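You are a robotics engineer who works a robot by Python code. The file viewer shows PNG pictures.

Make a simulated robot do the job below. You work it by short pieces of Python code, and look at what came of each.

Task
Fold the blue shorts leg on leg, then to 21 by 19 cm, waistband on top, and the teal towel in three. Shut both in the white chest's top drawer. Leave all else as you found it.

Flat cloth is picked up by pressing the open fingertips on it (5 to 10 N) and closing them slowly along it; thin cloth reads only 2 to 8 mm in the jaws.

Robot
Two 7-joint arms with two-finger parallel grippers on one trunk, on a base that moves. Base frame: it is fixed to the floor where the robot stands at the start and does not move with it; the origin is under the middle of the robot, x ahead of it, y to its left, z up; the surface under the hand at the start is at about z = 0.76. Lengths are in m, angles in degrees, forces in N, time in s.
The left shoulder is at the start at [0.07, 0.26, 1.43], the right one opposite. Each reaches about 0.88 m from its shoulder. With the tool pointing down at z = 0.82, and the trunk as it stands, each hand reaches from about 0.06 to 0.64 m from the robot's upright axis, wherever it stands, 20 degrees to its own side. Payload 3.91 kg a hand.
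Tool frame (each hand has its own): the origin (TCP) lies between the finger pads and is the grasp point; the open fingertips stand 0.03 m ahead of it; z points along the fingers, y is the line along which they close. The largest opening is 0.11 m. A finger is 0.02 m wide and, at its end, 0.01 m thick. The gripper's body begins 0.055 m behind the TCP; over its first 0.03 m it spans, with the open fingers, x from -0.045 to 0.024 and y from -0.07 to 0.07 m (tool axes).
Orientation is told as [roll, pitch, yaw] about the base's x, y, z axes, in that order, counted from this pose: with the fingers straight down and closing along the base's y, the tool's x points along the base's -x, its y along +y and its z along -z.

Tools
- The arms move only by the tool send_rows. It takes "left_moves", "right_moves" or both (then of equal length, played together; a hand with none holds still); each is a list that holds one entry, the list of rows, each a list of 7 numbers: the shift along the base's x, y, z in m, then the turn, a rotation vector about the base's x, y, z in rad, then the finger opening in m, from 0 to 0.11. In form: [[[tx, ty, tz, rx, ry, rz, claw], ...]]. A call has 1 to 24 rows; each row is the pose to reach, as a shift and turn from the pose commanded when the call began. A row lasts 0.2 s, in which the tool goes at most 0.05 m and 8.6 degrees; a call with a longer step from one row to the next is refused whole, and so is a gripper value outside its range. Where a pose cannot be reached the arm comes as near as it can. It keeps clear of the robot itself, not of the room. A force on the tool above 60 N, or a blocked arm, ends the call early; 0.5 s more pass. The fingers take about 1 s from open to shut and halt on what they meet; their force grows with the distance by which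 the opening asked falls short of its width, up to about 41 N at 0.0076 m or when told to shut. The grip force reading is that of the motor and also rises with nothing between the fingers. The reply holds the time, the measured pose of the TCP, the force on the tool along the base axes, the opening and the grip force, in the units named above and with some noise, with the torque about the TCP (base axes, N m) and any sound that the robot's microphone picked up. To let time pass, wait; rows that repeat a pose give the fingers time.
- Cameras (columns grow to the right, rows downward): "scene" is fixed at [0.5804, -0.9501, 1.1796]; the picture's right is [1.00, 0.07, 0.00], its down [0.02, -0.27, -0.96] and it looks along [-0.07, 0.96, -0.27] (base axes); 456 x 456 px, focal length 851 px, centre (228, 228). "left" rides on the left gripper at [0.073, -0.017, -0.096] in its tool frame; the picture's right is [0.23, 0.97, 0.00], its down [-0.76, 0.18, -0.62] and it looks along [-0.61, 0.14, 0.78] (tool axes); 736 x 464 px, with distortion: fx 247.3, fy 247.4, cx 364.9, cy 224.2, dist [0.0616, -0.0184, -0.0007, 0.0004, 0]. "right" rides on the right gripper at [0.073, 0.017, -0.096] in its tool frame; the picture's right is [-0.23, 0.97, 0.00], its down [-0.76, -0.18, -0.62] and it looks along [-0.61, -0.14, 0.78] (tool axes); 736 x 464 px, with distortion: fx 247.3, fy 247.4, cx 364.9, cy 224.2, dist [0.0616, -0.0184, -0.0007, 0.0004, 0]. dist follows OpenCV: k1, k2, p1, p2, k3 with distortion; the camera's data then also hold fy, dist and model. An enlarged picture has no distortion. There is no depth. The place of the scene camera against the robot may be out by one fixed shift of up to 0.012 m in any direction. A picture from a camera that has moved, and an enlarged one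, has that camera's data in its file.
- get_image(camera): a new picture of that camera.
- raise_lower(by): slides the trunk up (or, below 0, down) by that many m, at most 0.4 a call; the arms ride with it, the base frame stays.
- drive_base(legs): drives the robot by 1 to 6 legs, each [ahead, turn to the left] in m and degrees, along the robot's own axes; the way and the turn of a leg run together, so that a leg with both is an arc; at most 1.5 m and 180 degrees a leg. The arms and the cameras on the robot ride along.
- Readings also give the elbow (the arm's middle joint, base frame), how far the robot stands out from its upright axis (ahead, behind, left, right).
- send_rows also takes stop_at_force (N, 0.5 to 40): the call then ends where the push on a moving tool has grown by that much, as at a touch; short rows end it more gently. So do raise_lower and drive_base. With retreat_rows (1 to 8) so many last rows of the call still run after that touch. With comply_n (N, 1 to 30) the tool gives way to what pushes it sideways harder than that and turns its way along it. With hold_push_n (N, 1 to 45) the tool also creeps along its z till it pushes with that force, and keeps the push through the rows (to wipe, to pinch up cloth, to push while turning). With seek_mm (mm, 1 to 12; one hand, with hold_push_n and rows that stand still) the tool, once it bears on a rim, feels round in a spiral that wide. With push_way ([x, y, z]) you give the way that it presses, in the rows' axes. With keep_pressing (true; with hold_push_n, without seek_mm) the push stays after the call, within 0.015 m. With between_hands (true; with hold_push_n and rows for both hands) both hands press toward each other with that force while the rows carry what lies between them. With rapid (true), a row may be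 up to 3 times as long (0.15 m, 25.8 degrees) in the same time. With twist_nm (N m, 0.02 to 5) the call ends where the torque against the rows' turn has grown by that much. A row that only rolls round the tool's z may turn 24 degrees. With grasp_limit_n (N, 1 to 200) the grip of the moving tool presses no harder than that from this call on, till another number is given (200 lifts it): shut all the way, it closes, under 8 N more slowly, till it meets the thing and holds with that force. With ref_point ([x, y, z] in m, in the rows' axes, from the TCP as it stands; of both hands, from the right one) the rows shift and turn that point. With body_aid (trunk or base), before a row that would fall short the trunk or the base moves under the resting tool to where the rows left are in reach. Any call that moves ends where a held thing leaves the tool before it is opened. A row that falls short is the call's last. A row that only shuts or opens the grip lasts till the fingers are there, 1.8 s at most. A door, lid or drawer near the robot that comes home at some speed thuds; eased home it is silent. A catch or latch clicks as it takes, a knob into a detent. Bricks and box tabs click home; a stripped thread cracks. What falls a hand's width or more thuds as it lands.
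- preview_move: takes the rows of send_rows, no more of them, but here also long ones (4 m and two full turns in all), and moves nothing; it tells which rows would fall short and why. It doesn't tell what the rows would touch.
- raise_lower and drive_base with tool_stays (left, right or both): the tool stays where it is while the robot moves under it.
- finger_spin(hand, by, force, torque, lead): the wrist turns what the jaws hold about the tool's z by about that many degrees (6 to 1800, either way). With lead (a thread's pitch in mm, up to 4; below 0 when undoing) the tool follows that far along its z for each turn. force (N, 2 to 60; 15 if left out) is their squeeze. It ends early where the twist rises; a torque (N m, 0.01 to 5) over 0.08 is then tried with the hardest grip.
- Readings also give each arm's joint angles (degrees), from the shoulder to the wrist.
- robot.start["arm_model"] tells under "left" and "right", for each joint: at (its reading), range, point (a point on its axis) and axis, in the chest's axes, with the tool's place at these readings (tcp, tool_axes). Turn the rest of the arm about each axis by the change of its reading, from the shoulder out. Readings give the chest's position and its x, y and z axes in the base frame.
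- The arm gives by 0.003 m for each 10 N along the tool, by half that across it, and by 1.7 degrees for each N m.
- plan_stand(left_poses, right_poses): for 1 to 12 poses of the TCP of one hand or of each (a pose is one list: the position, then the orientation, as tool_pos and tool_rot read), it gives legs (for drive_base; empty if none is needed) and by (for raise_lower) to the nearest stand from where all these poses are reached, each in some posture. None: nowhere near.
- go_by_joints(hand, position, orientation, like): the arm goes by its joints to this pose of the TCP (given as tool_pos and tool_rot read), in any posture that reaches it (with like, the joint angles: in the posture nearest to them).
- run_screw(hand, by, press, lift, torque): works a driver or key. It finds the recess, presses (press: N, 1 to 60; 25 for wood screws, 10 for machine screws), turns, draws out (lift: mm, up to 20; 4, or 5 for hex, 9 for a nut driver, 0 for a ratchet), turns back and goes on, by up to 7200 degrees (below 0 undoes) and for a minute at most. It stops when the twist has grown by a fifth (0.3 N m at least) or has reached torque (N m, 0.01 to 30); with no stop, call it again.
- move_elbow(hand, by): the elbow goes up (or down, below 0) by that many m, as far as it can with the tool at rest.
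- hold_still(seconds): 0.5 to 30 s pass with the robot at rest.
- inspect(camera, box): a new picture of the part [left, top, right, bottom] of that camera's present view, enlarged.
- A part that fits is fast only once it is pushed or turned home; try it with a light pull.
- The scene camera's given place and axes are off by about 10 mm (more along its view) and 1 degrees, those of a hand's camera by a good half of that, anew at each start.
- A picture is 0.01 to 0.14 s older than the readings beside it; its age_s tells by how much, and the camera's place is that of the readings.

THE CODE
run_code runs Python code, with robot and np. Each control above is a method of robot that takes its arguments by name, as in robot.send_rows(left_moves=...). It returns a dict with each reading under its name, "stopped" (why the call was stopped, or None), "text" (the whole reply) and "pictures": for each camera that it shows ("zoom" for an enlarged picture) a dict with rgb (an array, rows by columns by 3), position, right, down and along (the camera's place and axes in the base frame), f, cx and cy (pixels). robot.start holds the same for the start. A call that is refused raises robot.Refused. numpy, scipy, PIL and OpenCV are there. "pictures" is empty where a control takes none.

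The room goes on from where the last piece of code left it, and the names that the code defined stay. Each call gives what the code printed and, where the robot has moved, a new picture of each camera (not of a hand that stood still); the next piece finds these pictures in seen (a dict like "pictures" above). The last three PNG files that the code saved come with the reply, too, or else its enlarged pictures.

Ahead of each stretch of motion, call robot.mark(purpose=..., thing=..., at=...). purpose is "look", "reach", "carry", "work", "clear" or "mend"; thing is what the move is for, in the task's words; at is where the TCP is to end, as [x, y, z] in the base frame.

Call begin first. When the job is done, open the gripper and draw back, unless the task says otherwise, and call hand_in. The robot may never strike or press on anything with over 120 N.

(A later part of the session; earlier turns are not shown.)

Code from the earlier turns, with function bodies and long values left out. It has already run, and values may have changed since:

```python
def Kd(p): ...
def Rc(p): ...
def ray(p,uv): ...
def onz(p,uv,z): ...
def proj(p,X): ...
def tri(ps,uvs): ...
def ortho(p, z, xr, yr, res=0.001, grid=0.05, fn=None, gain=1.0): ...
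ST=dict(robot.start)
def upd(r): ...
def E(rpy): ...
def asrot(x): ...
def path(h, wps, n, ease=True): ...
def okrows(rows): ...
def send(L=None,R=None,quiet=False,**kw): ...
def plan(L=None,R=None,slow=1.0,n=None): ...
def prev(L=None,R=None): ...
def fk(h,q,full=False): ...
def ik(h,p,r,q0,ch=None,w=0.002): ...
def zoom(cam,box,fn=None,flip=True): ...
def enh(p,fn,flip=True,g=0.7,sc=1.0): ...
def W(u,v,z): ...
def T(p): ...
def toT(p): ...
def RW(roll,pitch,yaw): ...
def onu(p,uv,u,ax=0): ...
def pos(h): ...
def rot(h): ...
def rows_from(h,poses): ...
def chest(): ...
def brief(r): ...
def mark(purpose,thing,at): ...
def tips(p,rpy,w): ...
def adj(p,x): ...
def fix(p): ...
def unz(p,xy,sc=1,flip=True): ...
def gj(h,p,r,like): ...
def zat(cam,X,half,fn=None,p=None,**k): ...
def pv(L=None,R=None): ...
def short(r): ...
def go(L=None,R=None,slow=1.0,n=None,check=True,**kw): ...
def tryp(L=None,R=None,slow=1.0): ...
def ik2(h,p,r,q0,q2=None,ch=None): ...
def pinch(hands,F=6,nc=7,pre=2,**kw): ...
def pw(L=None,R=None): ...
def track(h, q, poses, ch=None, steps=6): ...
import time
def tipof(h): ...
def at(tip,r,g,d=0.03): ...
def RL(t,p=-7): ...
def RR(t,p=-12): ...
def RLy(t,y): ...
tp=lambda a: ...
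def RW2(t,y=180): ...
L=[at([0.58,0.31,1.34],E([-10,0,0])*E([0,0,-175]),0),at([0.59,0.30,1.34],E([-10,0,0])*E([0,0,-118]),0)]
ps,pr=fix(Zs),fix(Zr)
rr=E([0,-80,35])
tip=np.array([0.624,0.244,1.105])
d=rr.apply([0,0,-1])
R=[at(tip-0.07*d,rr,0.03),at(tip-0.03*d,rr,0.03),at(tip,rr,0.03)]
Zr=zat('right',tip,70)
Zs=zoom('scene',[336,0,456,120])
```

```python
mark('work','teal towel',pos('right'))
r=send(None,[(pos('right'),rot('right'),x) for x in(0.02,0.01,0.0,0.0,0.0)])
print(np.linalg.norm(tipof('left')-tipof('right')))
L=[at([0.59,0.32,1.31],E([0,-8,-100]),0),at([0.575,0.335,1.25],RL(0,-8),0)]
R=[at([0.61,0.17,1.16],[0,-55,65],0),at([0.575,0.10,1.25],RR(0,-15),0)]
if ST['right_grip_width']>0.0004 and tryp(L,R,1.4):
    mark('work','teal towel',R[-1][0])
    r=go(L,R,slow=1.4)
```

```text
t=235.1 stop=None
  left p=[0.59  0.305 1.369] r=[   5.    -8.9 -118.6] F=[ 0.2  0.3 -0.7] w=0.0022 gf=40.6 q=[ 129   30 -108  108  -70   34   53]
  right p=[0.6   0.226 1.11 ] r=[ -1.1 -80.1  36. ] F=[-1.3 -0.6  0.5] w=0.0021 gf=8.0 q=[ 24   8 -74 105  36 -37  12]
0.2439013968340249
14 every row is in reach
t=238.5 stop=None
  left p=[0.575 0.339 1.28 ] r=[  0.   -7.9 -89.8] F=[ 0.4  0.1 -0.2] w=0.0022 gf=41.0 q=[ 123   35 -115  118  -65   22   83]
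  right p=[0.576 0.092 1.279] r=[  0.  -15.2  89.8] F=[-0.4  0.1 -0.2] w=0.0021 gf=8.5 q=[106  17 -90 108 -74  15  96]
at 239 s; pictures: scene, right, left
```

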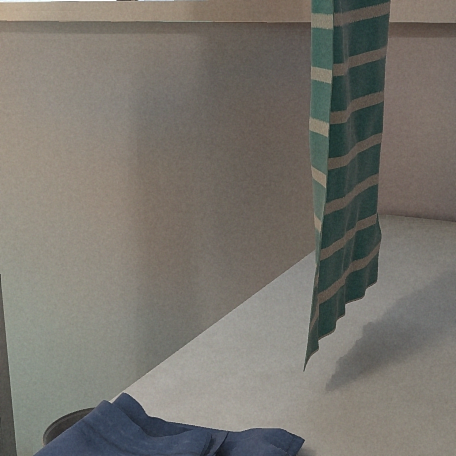

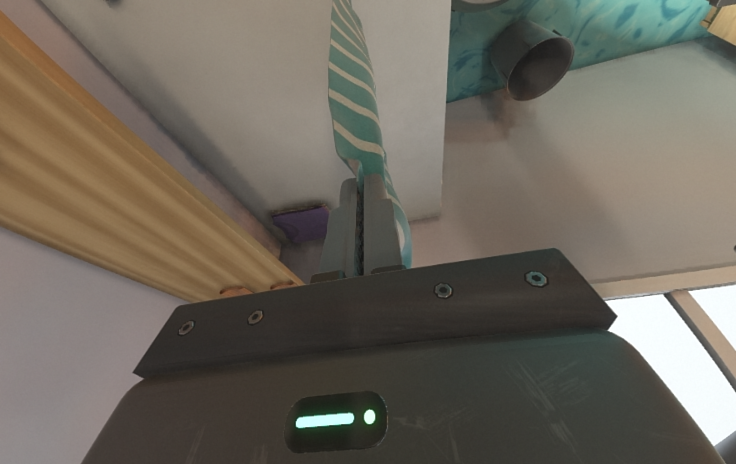

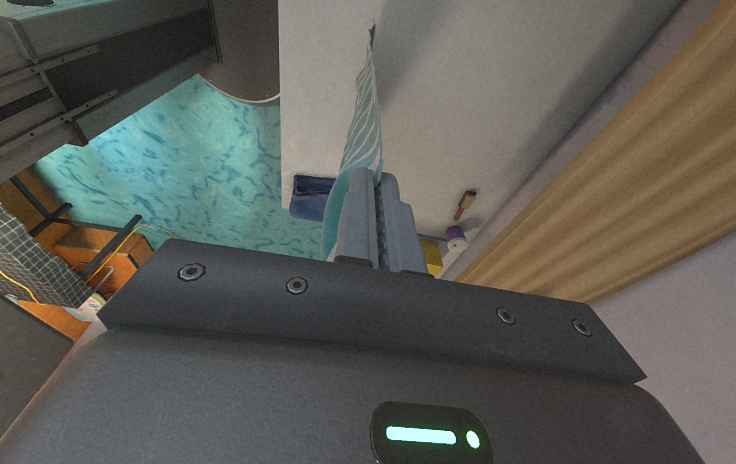

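```python
L=[at([0.575,0.353,1.25],RL(0,-3),0)];R=[at([0.575,0.082,1.25],RR(0,-10),0)]
pl_,n=plan(L,R,n=10)
r=send(pl_['left'],pl_['right'],stop_at_force=2.0)
print(tipof('left'),tipof('right'),np.linalg.norm(tipof('left')-tipof('right')))
time.sleep(2)
Zs=zoom('scene',[190,130,456,400]);enh(Zs,'a.png',False,sc=2,g=0.7)
Zl=zoom('left',[290,0,480,260]);enh(Zl,'b.png',sc=1.5,g=0.7)
```

```text
t=243.8 stop=stopped in row 9 (left hand): the force on the tool changed by as much as was asked; the commanded pose now lies on the row's line, as far along as the tool got
  left p=[0.575 0.351 1.28 ] r=[  0.   -4.  -90.3] F=[ 0.  -1.4  0.1] w=0.0022 gf=41.2 q=[ 124   34 -116  117  -68   22   82]
  right p=[0.575 0.082 1.279] r=[  0.  -11.   90.2] F=[ 0.   1.9 -0.5] w=0.0021 gf=8.1 q=[112  15 -98 108 -70  18  97]
[0.575 0.348 1.25 ] [0.575 0.088 1.25 ] 0.26089614499309977
at 244 s; pictures: scene, right, left, a.png, b.png
```

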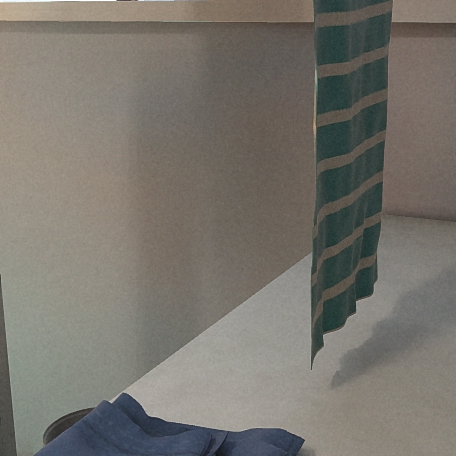

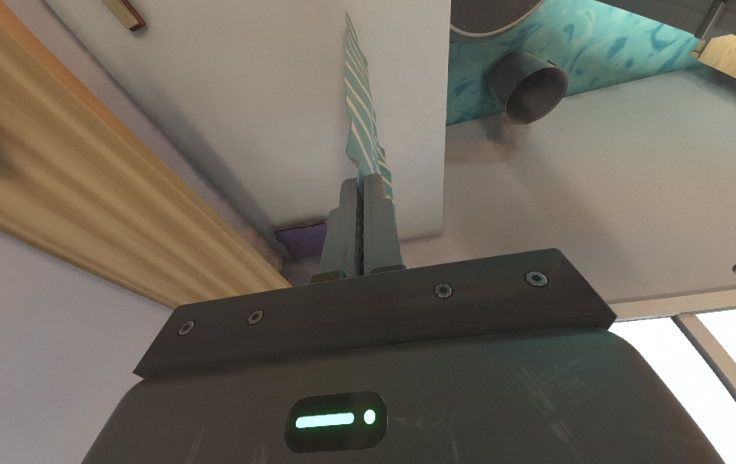

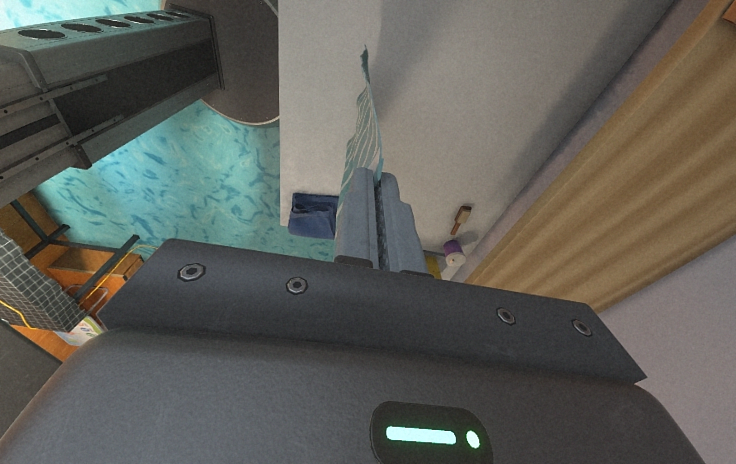

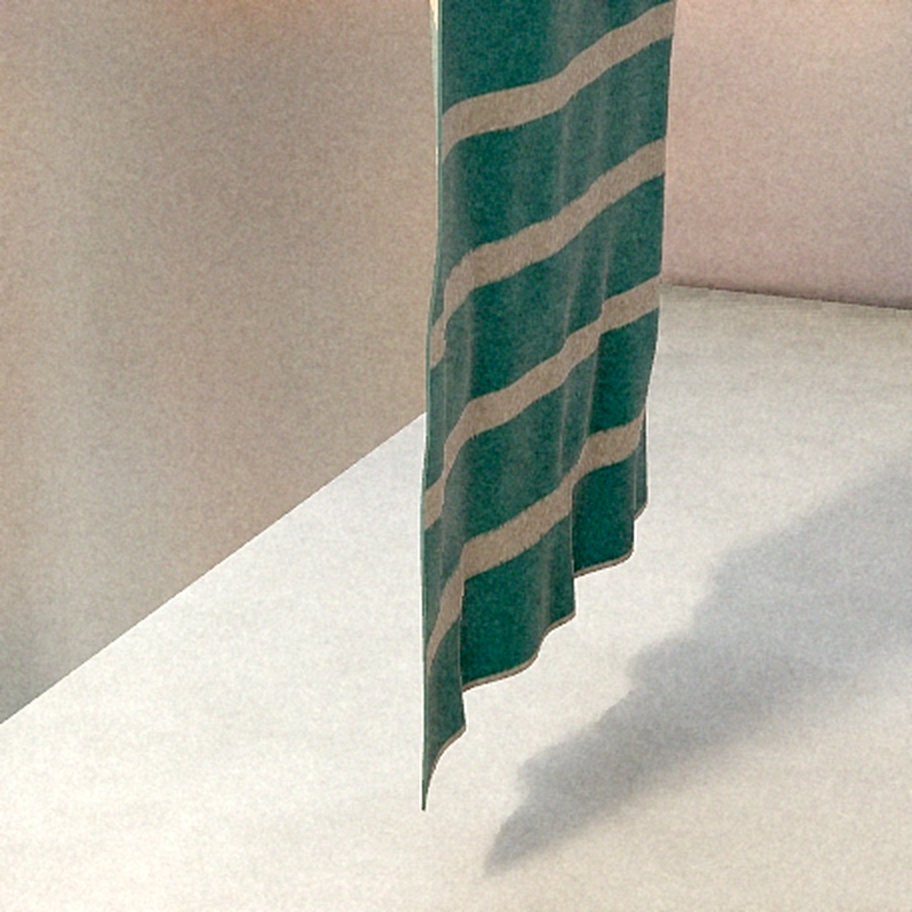

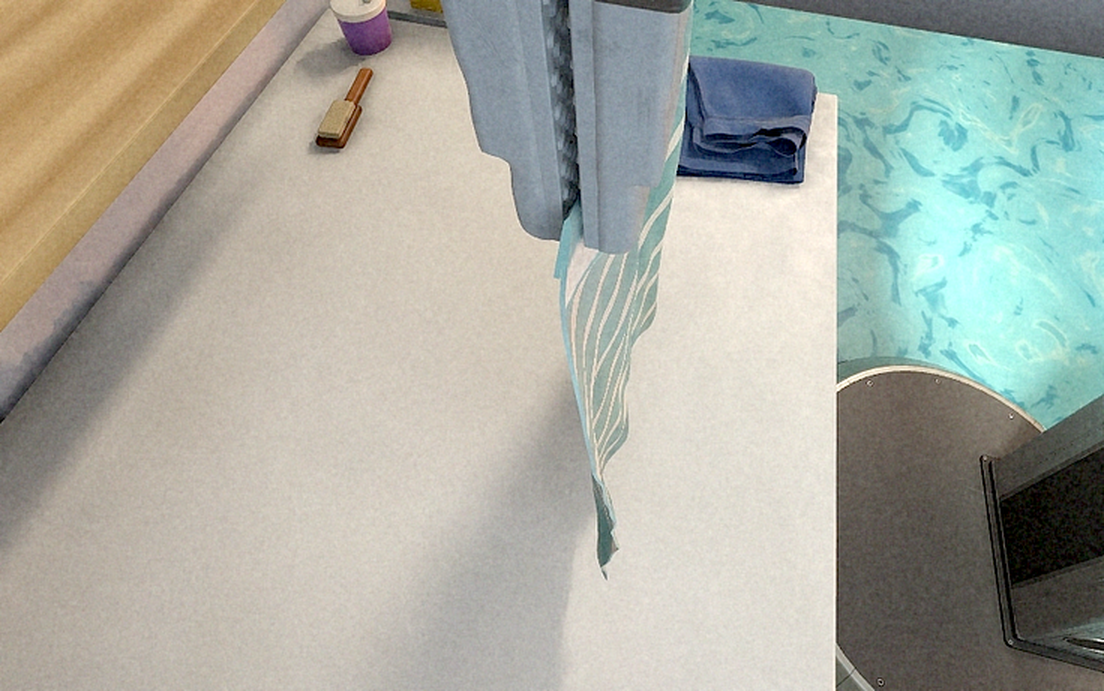

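```python
S={c:fix(seen[c]) for c in seen}
print(tri([S['scene'],S['right']],[(311,369),(347,10)]),tri([S['scene'],S['left']],[(377,282),(366,44)]))
```

```text
(array([0.584, 0.082, 0.794]), [0.00088656331364073, 0.0008865633136409175]) (array([0.567, 0.358, 0.795]), [0.00017907716481424912, 0.00017907716481438036])
at 244 s; pictures: none, as the robot has not moved
```

```python
vL,vR=0.347,0.090
def both(u,z,t,dv=0): return at([u,vL+dv,z],RL(t,-4),0),at([u,vR+dv,z],RR(t,-10),0)
wp=[both(0.46,1.25,15),both(0.39,1.235,27),both(0.43,1.17,25),both(0.58,1.05,10),both(0.735,0.96,-15)]
L=[w[0] for w in wp];R=[w[1] for w in wp]
if tryp(L,R):
    mark('work','teal towel',R[-1][0])
    r=go(L,R,n=36)
    S={c:fix(robot.get_image(camera=c)['pictures'][c]) for c in('left','right','scene')}
    for c,f_ in(('left','a.png'),('right','b.png'),('scene','c.png')): ortho(S[c],0.762,(0.36,0.80),(0.0,0.44),0.0006,0.02,f_,1.4)
```

```text
17 every row is in reach
t=252.8 stop=None
  left p=[0.727 0.35  0.989] r=[ 14.8  -3.9 -91.1] F=[ 0.4 -0.  -0.4] w=0.0022 gf=40.6 q=[  86   22 -124   77  -43   -6   56]
  right p=[0.728 0.085 0.988] r=[-15.2  -9.8  92.5] F=[-0.1 -0.   0.1] w=0.0021 gf=8.3 q=[  82    4 -120   67  -44   -5   65]
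at 253 s; pictures: scene, right, left, a.png, b.png, c.png
```

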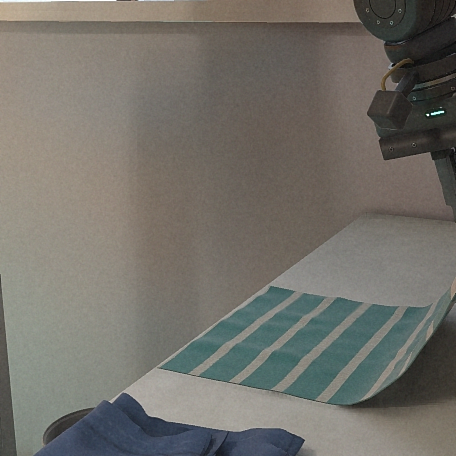

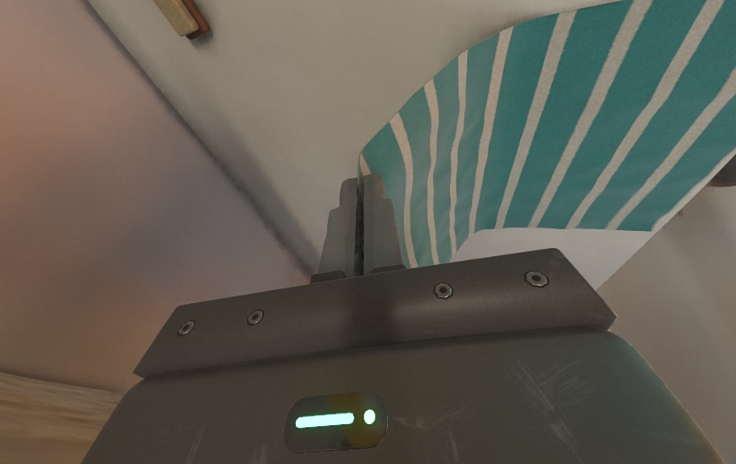

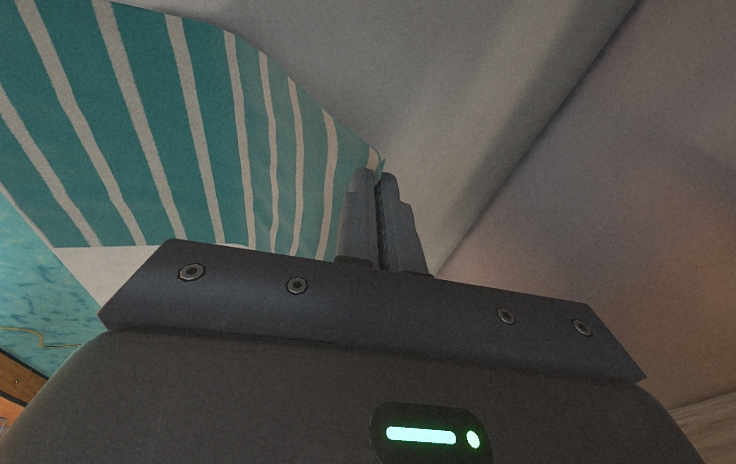

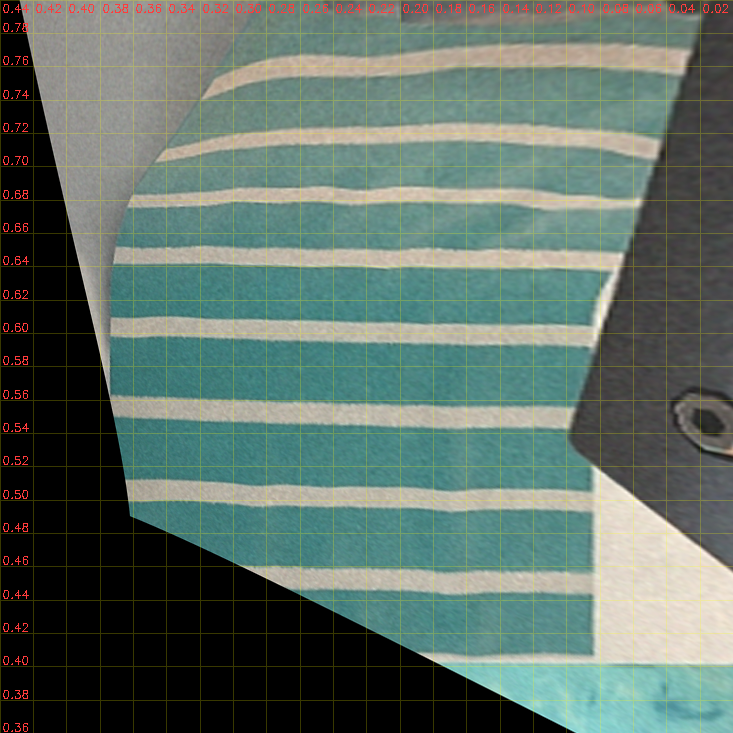

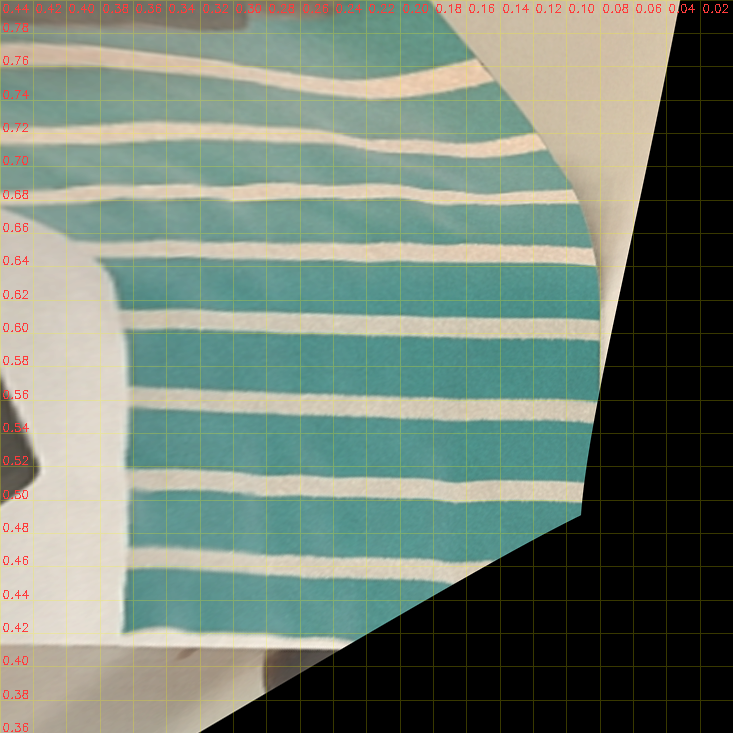

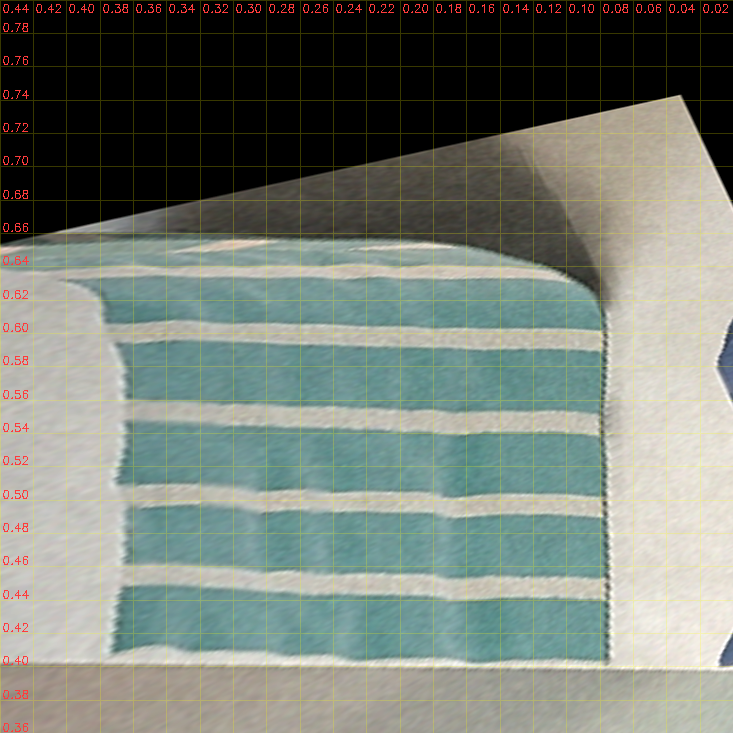

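```python
wp=[both(0.752,0.96,-18),both(0.765,0.92,-18),both(0.755,0.885,-18),both(0.70,0.865,-24),both(0.65,0.825,-32),both(0.620,0.79,-38)]
L=[(w[0][0]+[0.003,0,0],w[0][1],0) for w in wp];R=[w[1] for w in wp]
if tryp(L,R):
    mark('work','teal towel',R[-1][0])
    r=go(L,R,n=22)
    S={c:fix(robot.get_image(camera=c)['pictures'][c]) for c in('left','right','scene')}
    for c,f_ in(('left','a.png'),('right','b.png')): ortho(S[c],0.763,(0.36,0.80),(0.0,0.44),0.0006,0.02,f_,1.4)
```

```text
8 every row is in reach
t=258.7 stop=None
  left p=[0.604 0.349 0.814] r=[ 38.1  -3.2 -92.3] F=[ 0.9 -0.3 -0.4] w=0.0022 gf=41.1 q=[  53   29 -124   83    7  -46   24]
  right p=[0.602 0.085 0.814] r=[-38.6  -7.8  95.9] F=[-0.4 -0.1  0.4] w=0.0021 gf=8.2 q=[  55    7 -128   74   -4  -50   42]
at 259 s; pictures: scene, right, left, a.png, b.png
```

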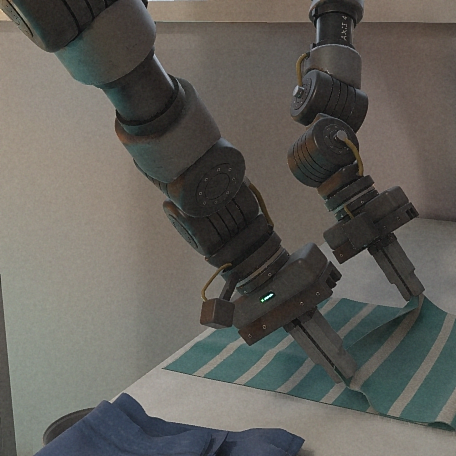

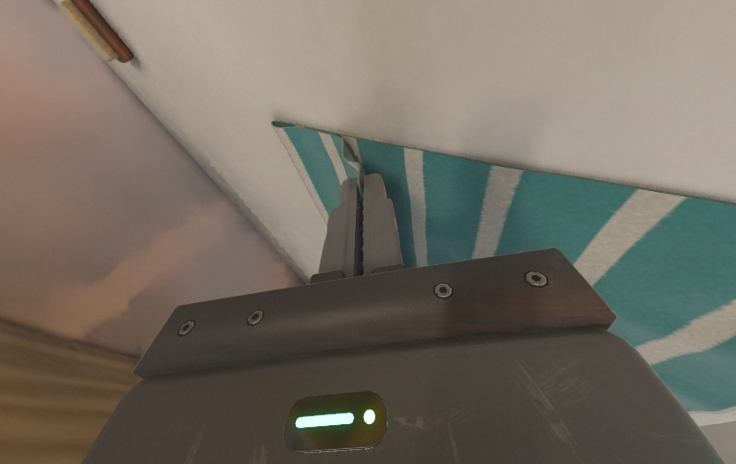

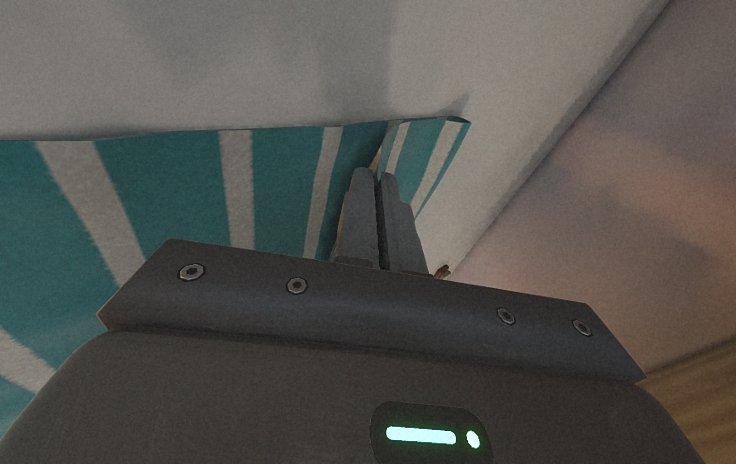

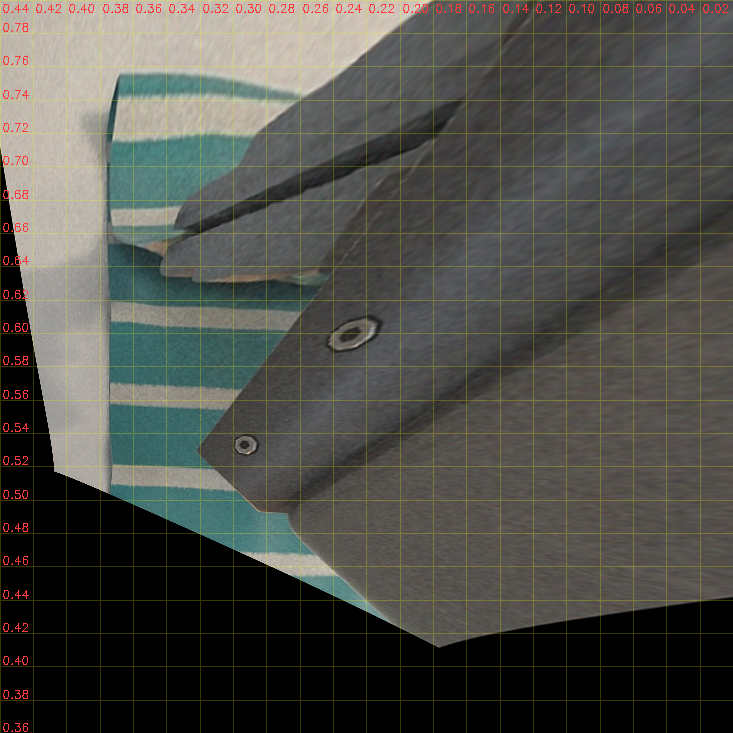

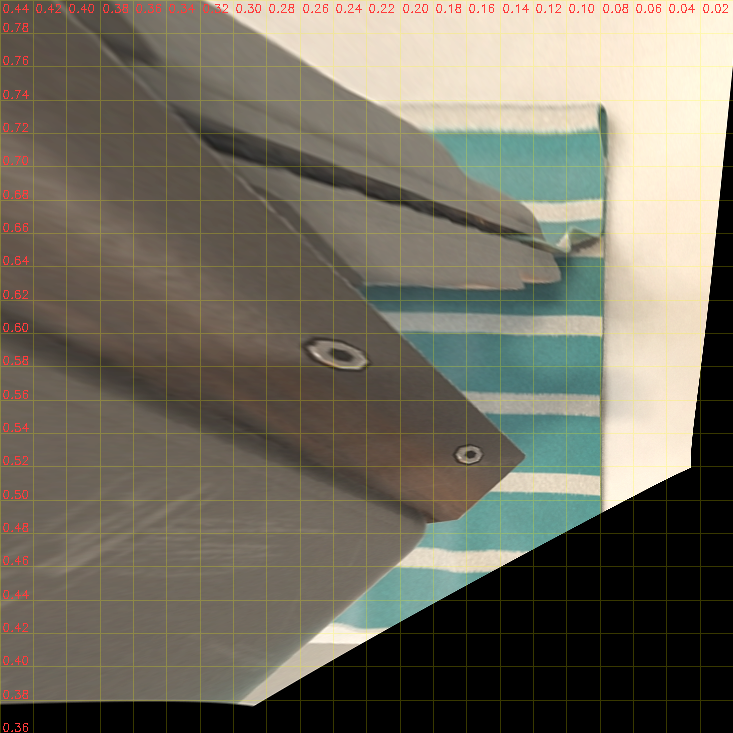

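```python
wp=[both(0.608,0.777,-34)]
L=[(w[0][0]+[0.004,0.001,0],w[0][1],0) for w in wp];R=[w[1] for w in wp]
r=go(L,R,n=3)
mark('clear','teal towel',[0.47,0.09,0.9])
r=send([(pos('left'),rot('left'),x) for x in(0.008,0.013,0.014)],[(pos('right'),rot('right'),x) for x in(0.008,0.013,0.014)],quiet=True)
def b2(u,z,t,g,dv=0): return at([u+0.004,vL+dv,z],RL(t,0),g),at([u,vR-dv,z],RR(t,0),g)
wp=[b2(0.585,0.774,-22,0.014),b2(0.56,0.776,-12,0.014),b2(0.53,0.82,-5,0.03,0.005),b2(0.49,0.88,0,0.045,0.01)]
L=[w[0] for w in wp];R=[w[1] for w in wp]
r=go(L,R,n=11)
S={c:fix(robot.get_image(camera=c)['pictures'][c]) for c in('left','right','scene')}
for c,f_ in(('left','a.png'),('right','b.png')): ortho(S[c],0.763,(0.36,0.80),(0.0,0.44),0.0006,0.02,f_,1.4)
Zs=zoom('scene',[226,250,456,456]);enh(Zs,'c.png',False,sc=2,g=0.7)
```

```text
t=259.9 stop=None
  left p=[0.595 0.35  0.802] r=[ 34.2  -3.5 -92.1] F=[ 0.8 -0.3 -0.1] w=0.0022 gf=40.8 q=[  52   29 -122   81    1  -44   27]
  right p=[0.591 0.085 0.801] r=[-34.3  -8.4  95.7] F=[-0.5  0.1  0.3] w=0.0021 gf=8.1 q=[  54    8 -125   72   -8  -46   43]
t=273.0 stop=None
  left p=[0.494 0.357 0.911] r=[ -0.1   0.2 -90.2] F=[ 0.2  0.3 -0.4] w=0.0454 gf=0.1 q=[  63   34 -104  104  -66  -29   67]
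  right p=[0.491 0.08  0.911] r=[-0.   0.1 90.3] F=[ 0.4  0.5 -0.5] w=0.0451 gf=0.1 q=[  62    7 -103   91  -74  -28   84]
at 273 s; pictures: scene, right, left, a.png, b.png, c.png
```

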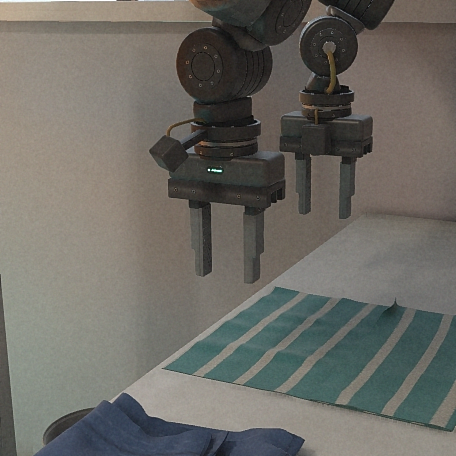

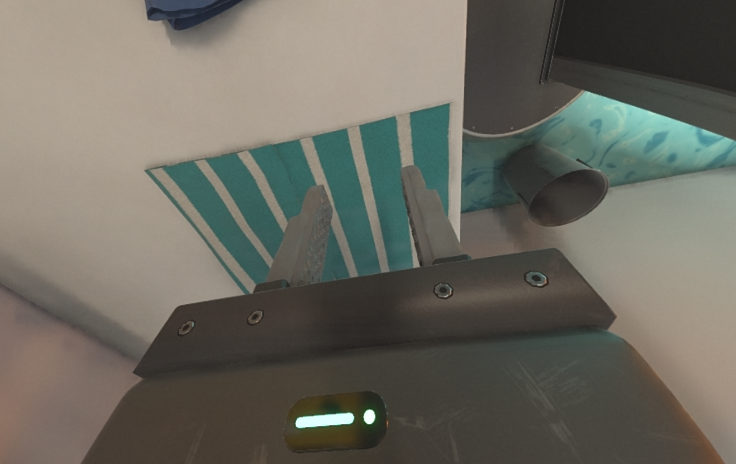

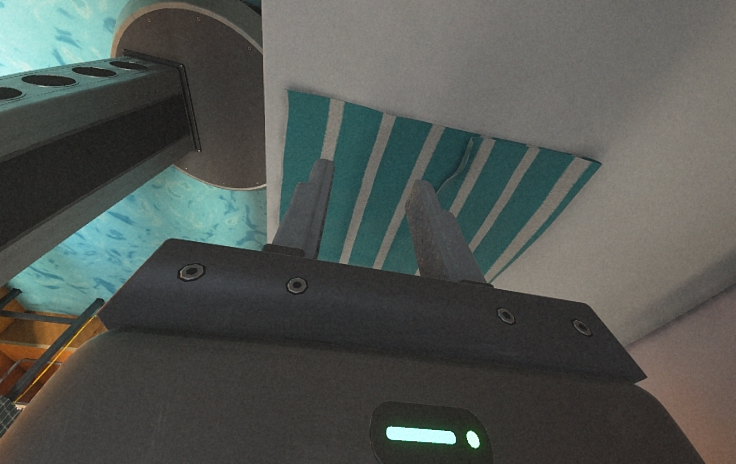

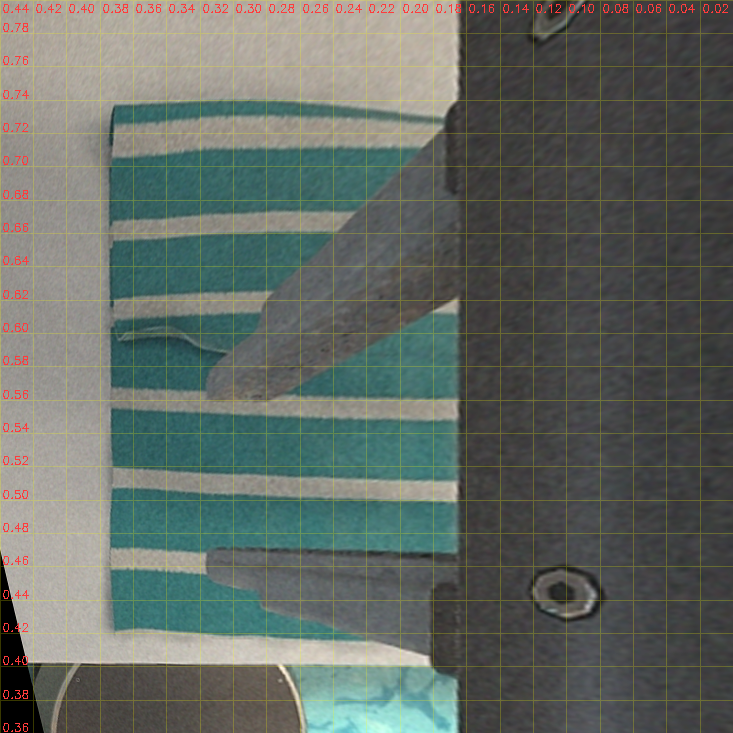

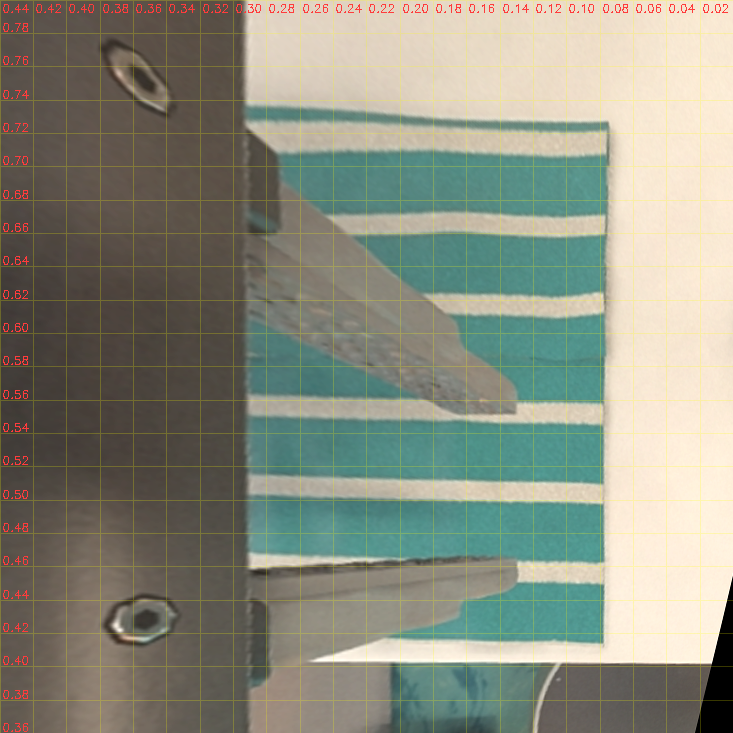

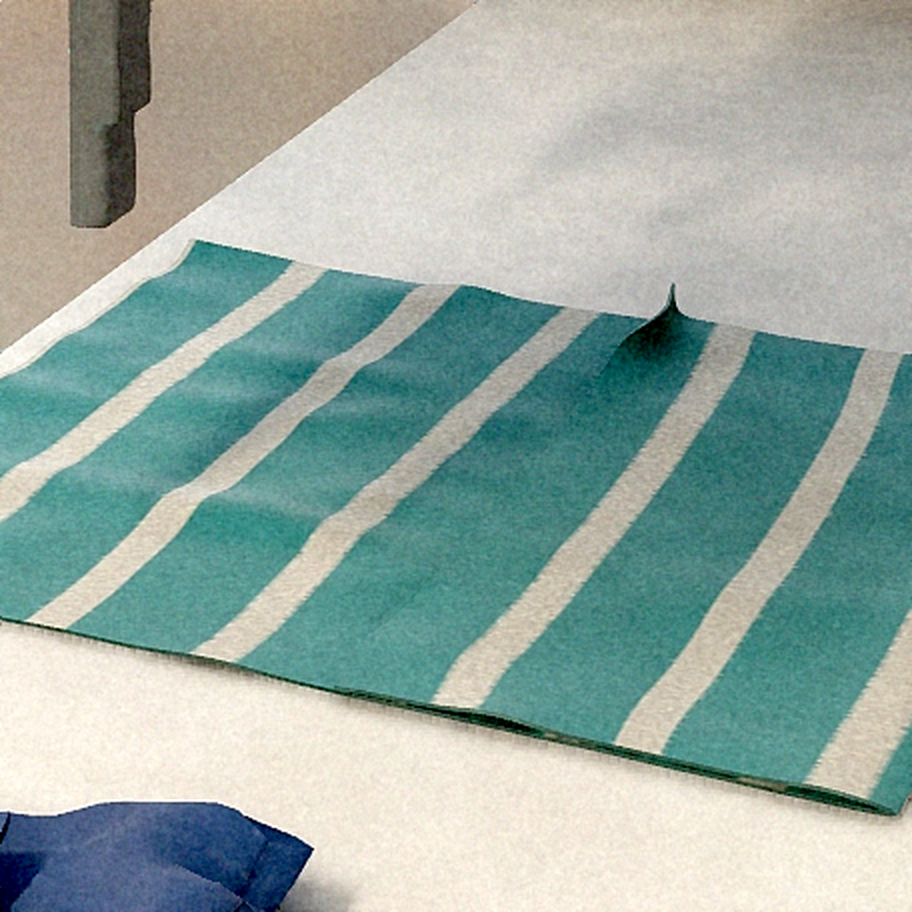

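```python
L=[at([0.435,0.356,0.90],RL(-2,0),0.036)];R=[at([0.427,0.094,0.90],RR(-2,0),0.036)]
mark('reach','teal towel',[0.427,0.094,0.79])
r=go(L,R,n=3)
r=upd(robot.raise_lower(by=-0.125));brief(r)
L=[at([0.435,0.356,0.767],RL(-2,0),0.036)];R=[at([0.427,0.094,0.767],RR(-2,0),0.036)]
r=go(L,R,n=2)
mark('work','teal towel',[0.427,0.094,0.79])
pinch(['left','right'],F=6,nc=7,pre=3)
L=[at([0.447,0.357,0.80],RL(-2,0),0)];R=[at([0.439,0.093,0.80],RR(-2,0),0)]
r=go(L,R,n=4)
```

```text
t=274.2 stop=None
  left p=[0.435 0.357 0.93 ] r=[  2.1  -0.2 -90.3] F=[ 0.1  0.7 -0.2] w=0.0363 gf=0.0 q=[  61   36 -106  119  -70  -38   79]
  right p=[0.426 0.094 0.929] r=[-2.  -0.1 89.7] F=[0.3 0.1 0.1] w=0.0362 gf=0.0 q=[  68    0 -116  105  -71  -30  106]
t=276.3 stop=None
  left p=[0.434 0.356 0.806] r=[  2.1  -0.1 -90.3] F=[ 0.   0.4 -0.2] w=0.0363 gf=0.0 q=[  62   36 -107  119  -70  -38   79]
  right p=[0.426 0.095 0.805] r=[-2.  -0.1 89.7] F=[-0.2  0.5 -0.1] w=0.0362 gf=0.0 q=[  68    0 -116  105  -71  -30  106]
t=277.1 stop=None
  left p=[0.433 0.356 0.796] r=[  2.1  -0.1 -89.7] F=[ 0.3  0.6 -0.3] w=0.0363 gf=0.0 q=[  60   36 -107  117  -69  -39   78]
  right p=[0.425 0.093 0.796] r=[-1.9 -0.1 90.3] F=[-0.   0.3 -0.3] w=0.0362 gf=0.0 q=[  67    0 -117  104  -70  -30  104]
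t=285.9 stop=None
  left p=[0.434 0.356 0.791] r=[  2.1  -0.3 -90. ] F=[-0.5  0.5  5.9] w=0.0 gf=31.8 q=[  60   36 -106  116  -68  -39   76]
  right p=[0.425 0.094 0.792] r=[-2.2 -0.1 90.1] F=[-0.3 -0.1  6. ] w=0.0 gf=31.8 q=[  67    0 -117  103  -69  -31  104]
t=287.2 stop=None
  left p=[0.446 0.358 0.828] r=[  1.8   0.2 -89.9] F=[0.4 0.5 0.3] w=0.0 gf=31.8 q=[  68   35 -109  121  -71  -34   83]
  right p=[0.439 0.093 0.828] r=[-1.8  0.1 90.1] F=[0.1 0.3 0.2] w=0.0 gf=31.7 q=[  74   -1 -118  108  -69  -25  108]
at 287 s; pictures: scene, right, left
```

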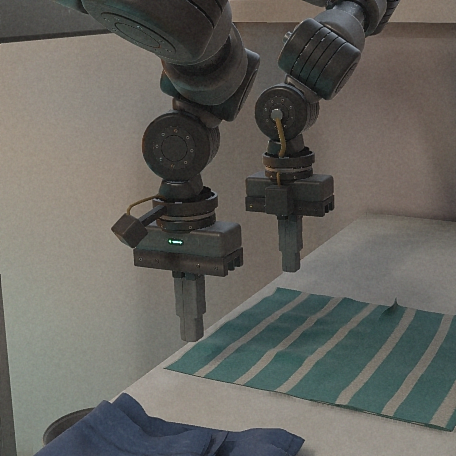

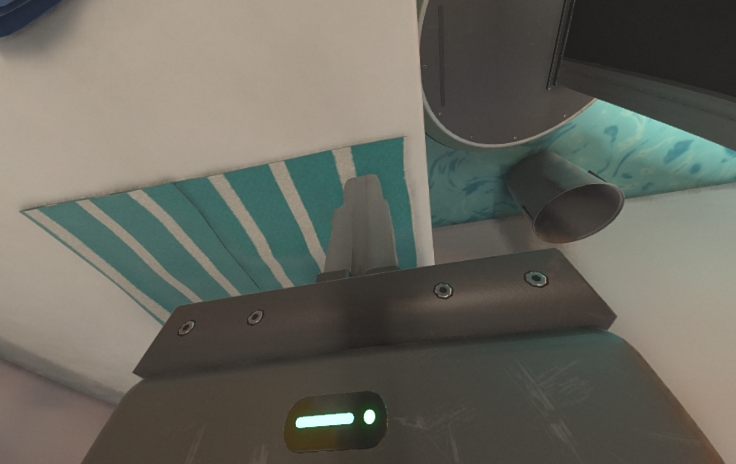

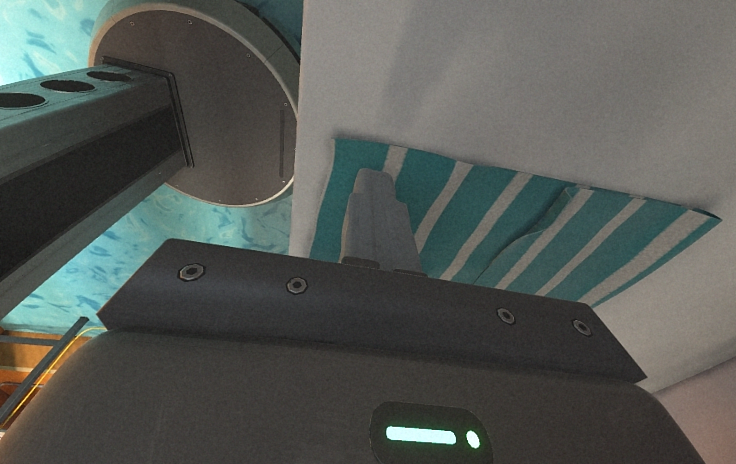

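```python
S={c:fix(seen[c]) for c in seen}
cr=onz(S['right'],[(405,137),(411,230)],0.761);cl=onz(S['left'],[(335,138),(320,210)],0.761);print(cr,cl)
ur=cr[0,0]+0.024;ul=cl[0,0]+0.024
L=[at([ul,0.356,0.785],RL(0,0),0.034),at([ul,0.356,0.766],RL(0,0),0.034)];R=[at([ur,0.094,0.785],RR(0,0),0.034),at([ur,0.094,0.766],RR(0,0),0.034)]
mark('mend','teal towel',R[-1][0])
r=go(L,R,n=5)
pinch(['left','right'],F=8,nc=8,pre=3)
```

```text
[[0.412 0.082 0.761]
 [0.417 0.162 0.761]] [[0.425 0.371 0.761]
 [0.422 0.312 0.761]]
t=288.6 stop=None
  left p=[0.449 0.356 0.796] r=[  0.4   0.2 -90. ] F=[-0.1  0.7  0. ] w=0.0343 gf=0.1 q=[  64   34 -109  114  -67  -34   76]
  right p=[0.435 0.094 0.795] r=[-0.2  0.  90.2] F=[-0.1  0.3  0. ] w=0.0339 gf=0.0 q=[  70    0 -119  102  -66  -26  102]
t=293.5 stop=None
  left p=[0.448 0.355 0.792] r=[  0.2   0.4 -90.1] F=[0.  1.3 6.4] w=0.0024 gf=41.3 q=[  63   34 -109  113  -66  -34   76]
  right p=[0.436 0.094 0.792] r=[-0.1 -0.2 89.9] F=[-0.3 -0.3  9.2] w=0.0022 gf=41.1 q=[  69    0 -119  101  -65  -26  101]
at 294 s; pictures: scene, right, left
```

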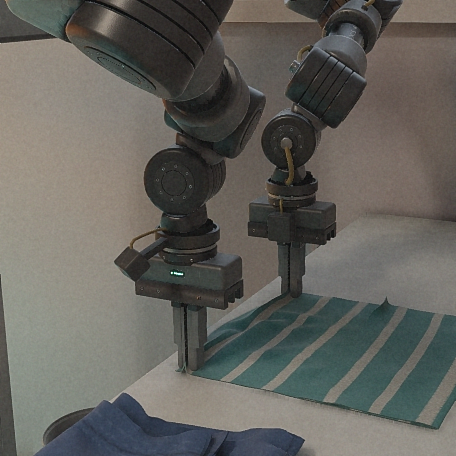

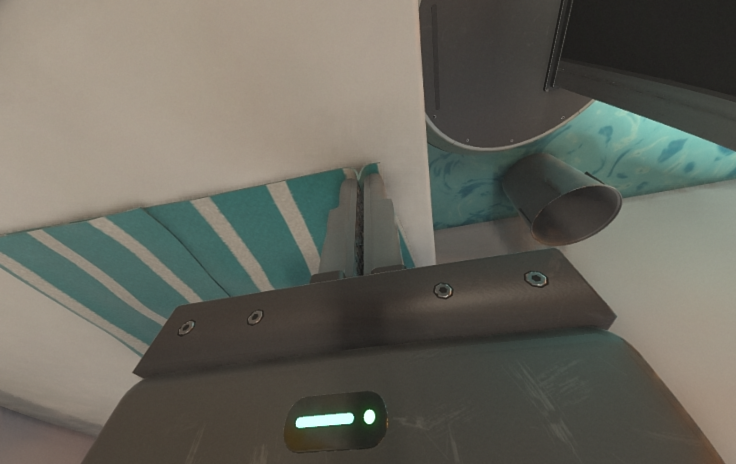

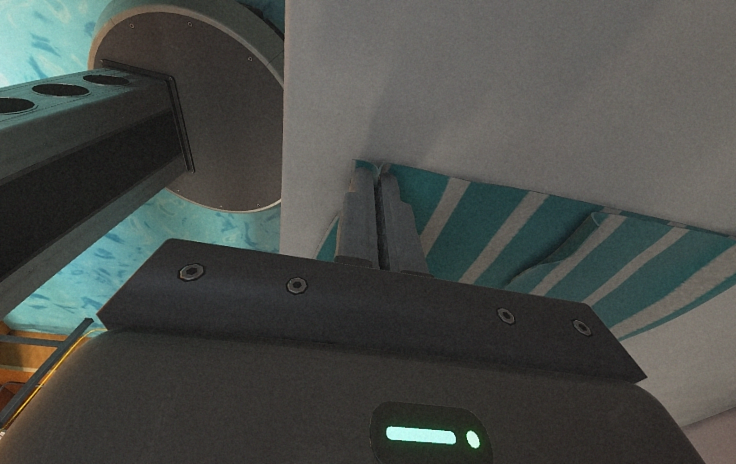

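```python
def b3(u,z,t,g=0,dv=0): return at([u+0.010,0.357+dv,z],RL(t,0),g),at([u,0.093-dv,z],RR(t,0),g)
wp=[b3(0.452,0.805,0),b3(0.50,0.852,2),b3(0.56,0.865,6),b3(0.62,0.838,10),b3(0.658,0.785,12)]
L=[w[0] for w in wp];R=[w[1] for w in wp]
if tryp(L+[b3(0.72,0.768,-8)[0]],R+[b3(0.72,0.768,-8)[1]]):
    mark('work','teal towel',R[-1][0])
    r=go(L,R,n=18)
    S={c:fix(robot.get_image(camera=c)['pictures'][c]) for c in('left','right','scene')}
    for c,f_ in(('left','a.png'),('right','b.png')): ortho(S[c],0.765,(0.48,0.80),(0.02,0.42),0.0005,0.02,f_,1.4)
```

```text
12 every row is in reach
t=297.7 stop=None
  left p=[0.676 0.357 0.811] r=[-12.1  -0.4 -89.7] F=[0.3 0.6 0.2] w=0.0024 gf=41.8 q=[  76   10 -120   45  -66   19   40]
  right p=[0.664 0.093 0.812] r=[11.7  0.3 90.1] F=[ 0.2  0.2 -0.2] w=0.0022 gf=40.8 q=[  73  -18 -137   25  -61   37   56]
at 298 s; pictures: scene, right, left, a.png, b.png
```

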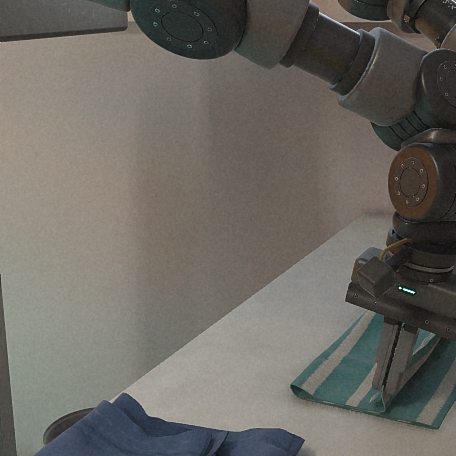

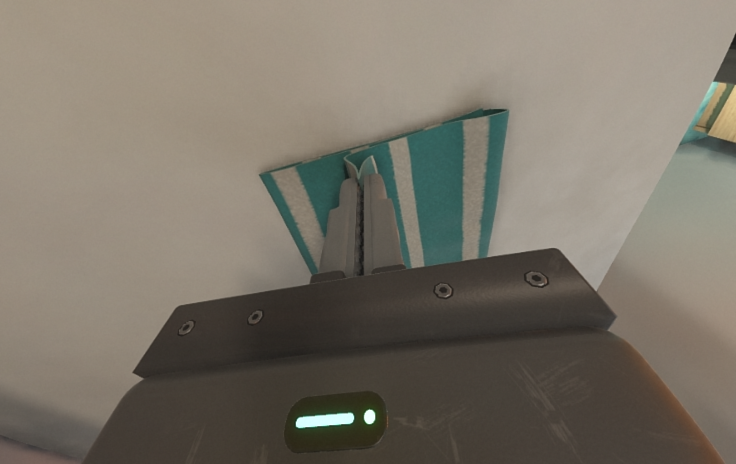

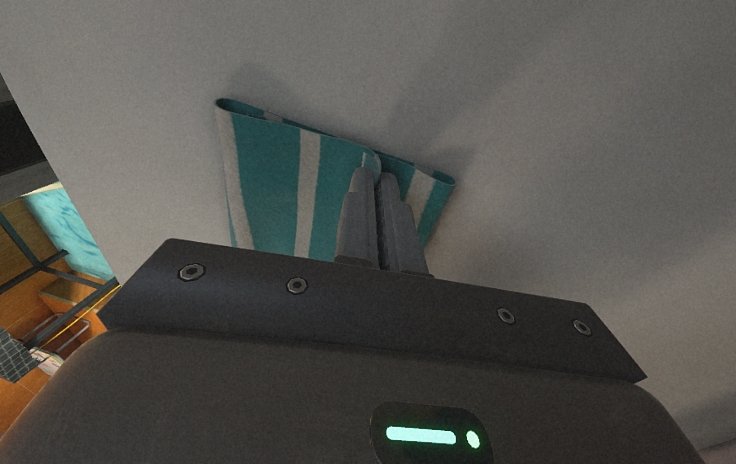

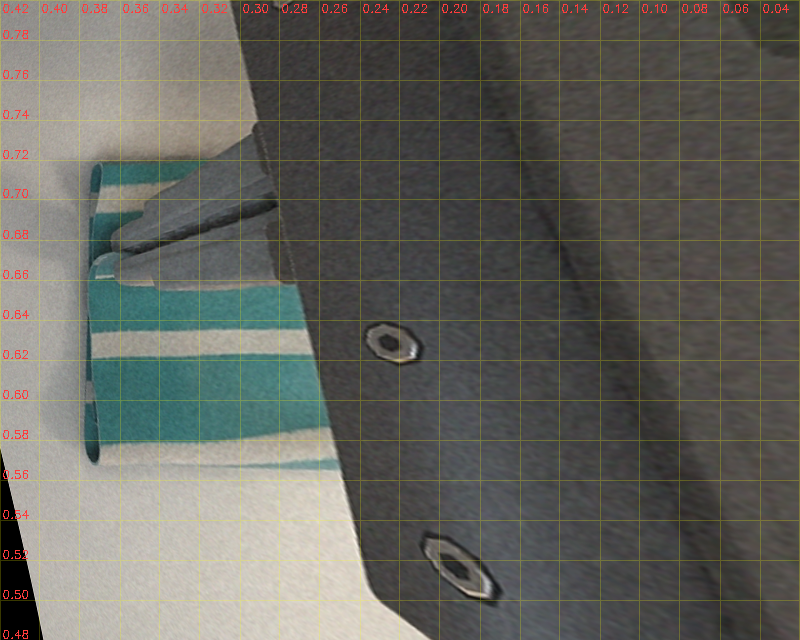

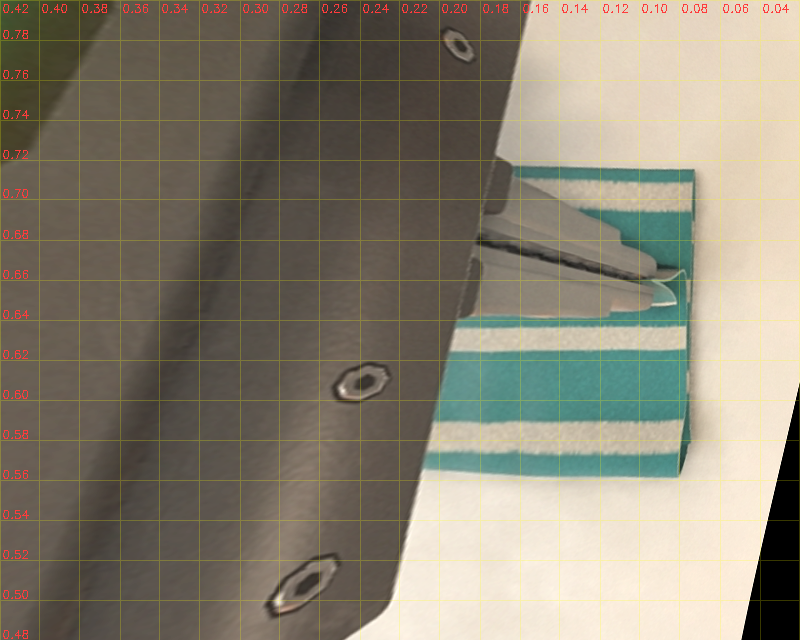

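```python
w=b3(0.654,0.773,10);r=go([w[0]],[w[1]],n=3)
mark('clear','teal towel',[0.64,0.05,0.91])
r=send([(pos('left'),rot('left'),x) for x in(0.008,0.014,0.016)],[(pos('right'),rot('right'),x) for x in(0.008,0.014,0.016)],quiet=True)
wp=[b3(0.68,0.771,2,0.016),b3(0.715,0.771,-6,0.016),b3(0.72,0.815,-8,0.03,0.005),b3(0.64,0.89,0,0.08,0.03)]
L=[w[0] for w in wp];R=[w[1] for w in wp]
r=go(L,R,n=13)
S={c:fix(robot.get_image(camera=c)['pictures'][c]) for c in('left','right','scene')}
for c,f_ in(('left','a.png'),('right','b.png')): ortho(S[c],0.765,(0.48,0.80),(0.02,0.42),0.0005,0.02,f_,1.4)
Zs=zoom('scene',[276,270,456,450]);enh(Zs,'c.png',False,sc=2,g=0.7)
```

```text
t=298.6 stop=None
  left p=[0.669 0.357 0.803] r=[-10.1  -0.1 -90.1] F=[-0.1  0.5  0.3] w=0.0024 gf=41.4 q=[  75   13 -118   51  -64   14   42]
  right p=[0.66  0.093 0.802] r=[10.5 -0.2 90.1] F=[-0.3  0.7 -0.3] w=0.0022 gf=41.1 q=[  72  -16 -131   29  -62   30   55]
t=304.5 stop=None
  left p=[0.65  0.388 0.92 ] r=[ -0.2  -0.1 -89.9] F=[ 0.1  0.3 -0.3] w=0.08 gf=0.0 q=[  87   31 -110   88  -69   -2   58]
  right p=[0.64  0.063 0.919] r=[-0.3  0.  90. ] F=[-0.3 -0.   0.2] w=0.0796 gf=0.0 q=[  88    5 -111   81  -68    1   76]
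at 305 s; pictures: scene, right, left, a.png, b.png, c.png
```

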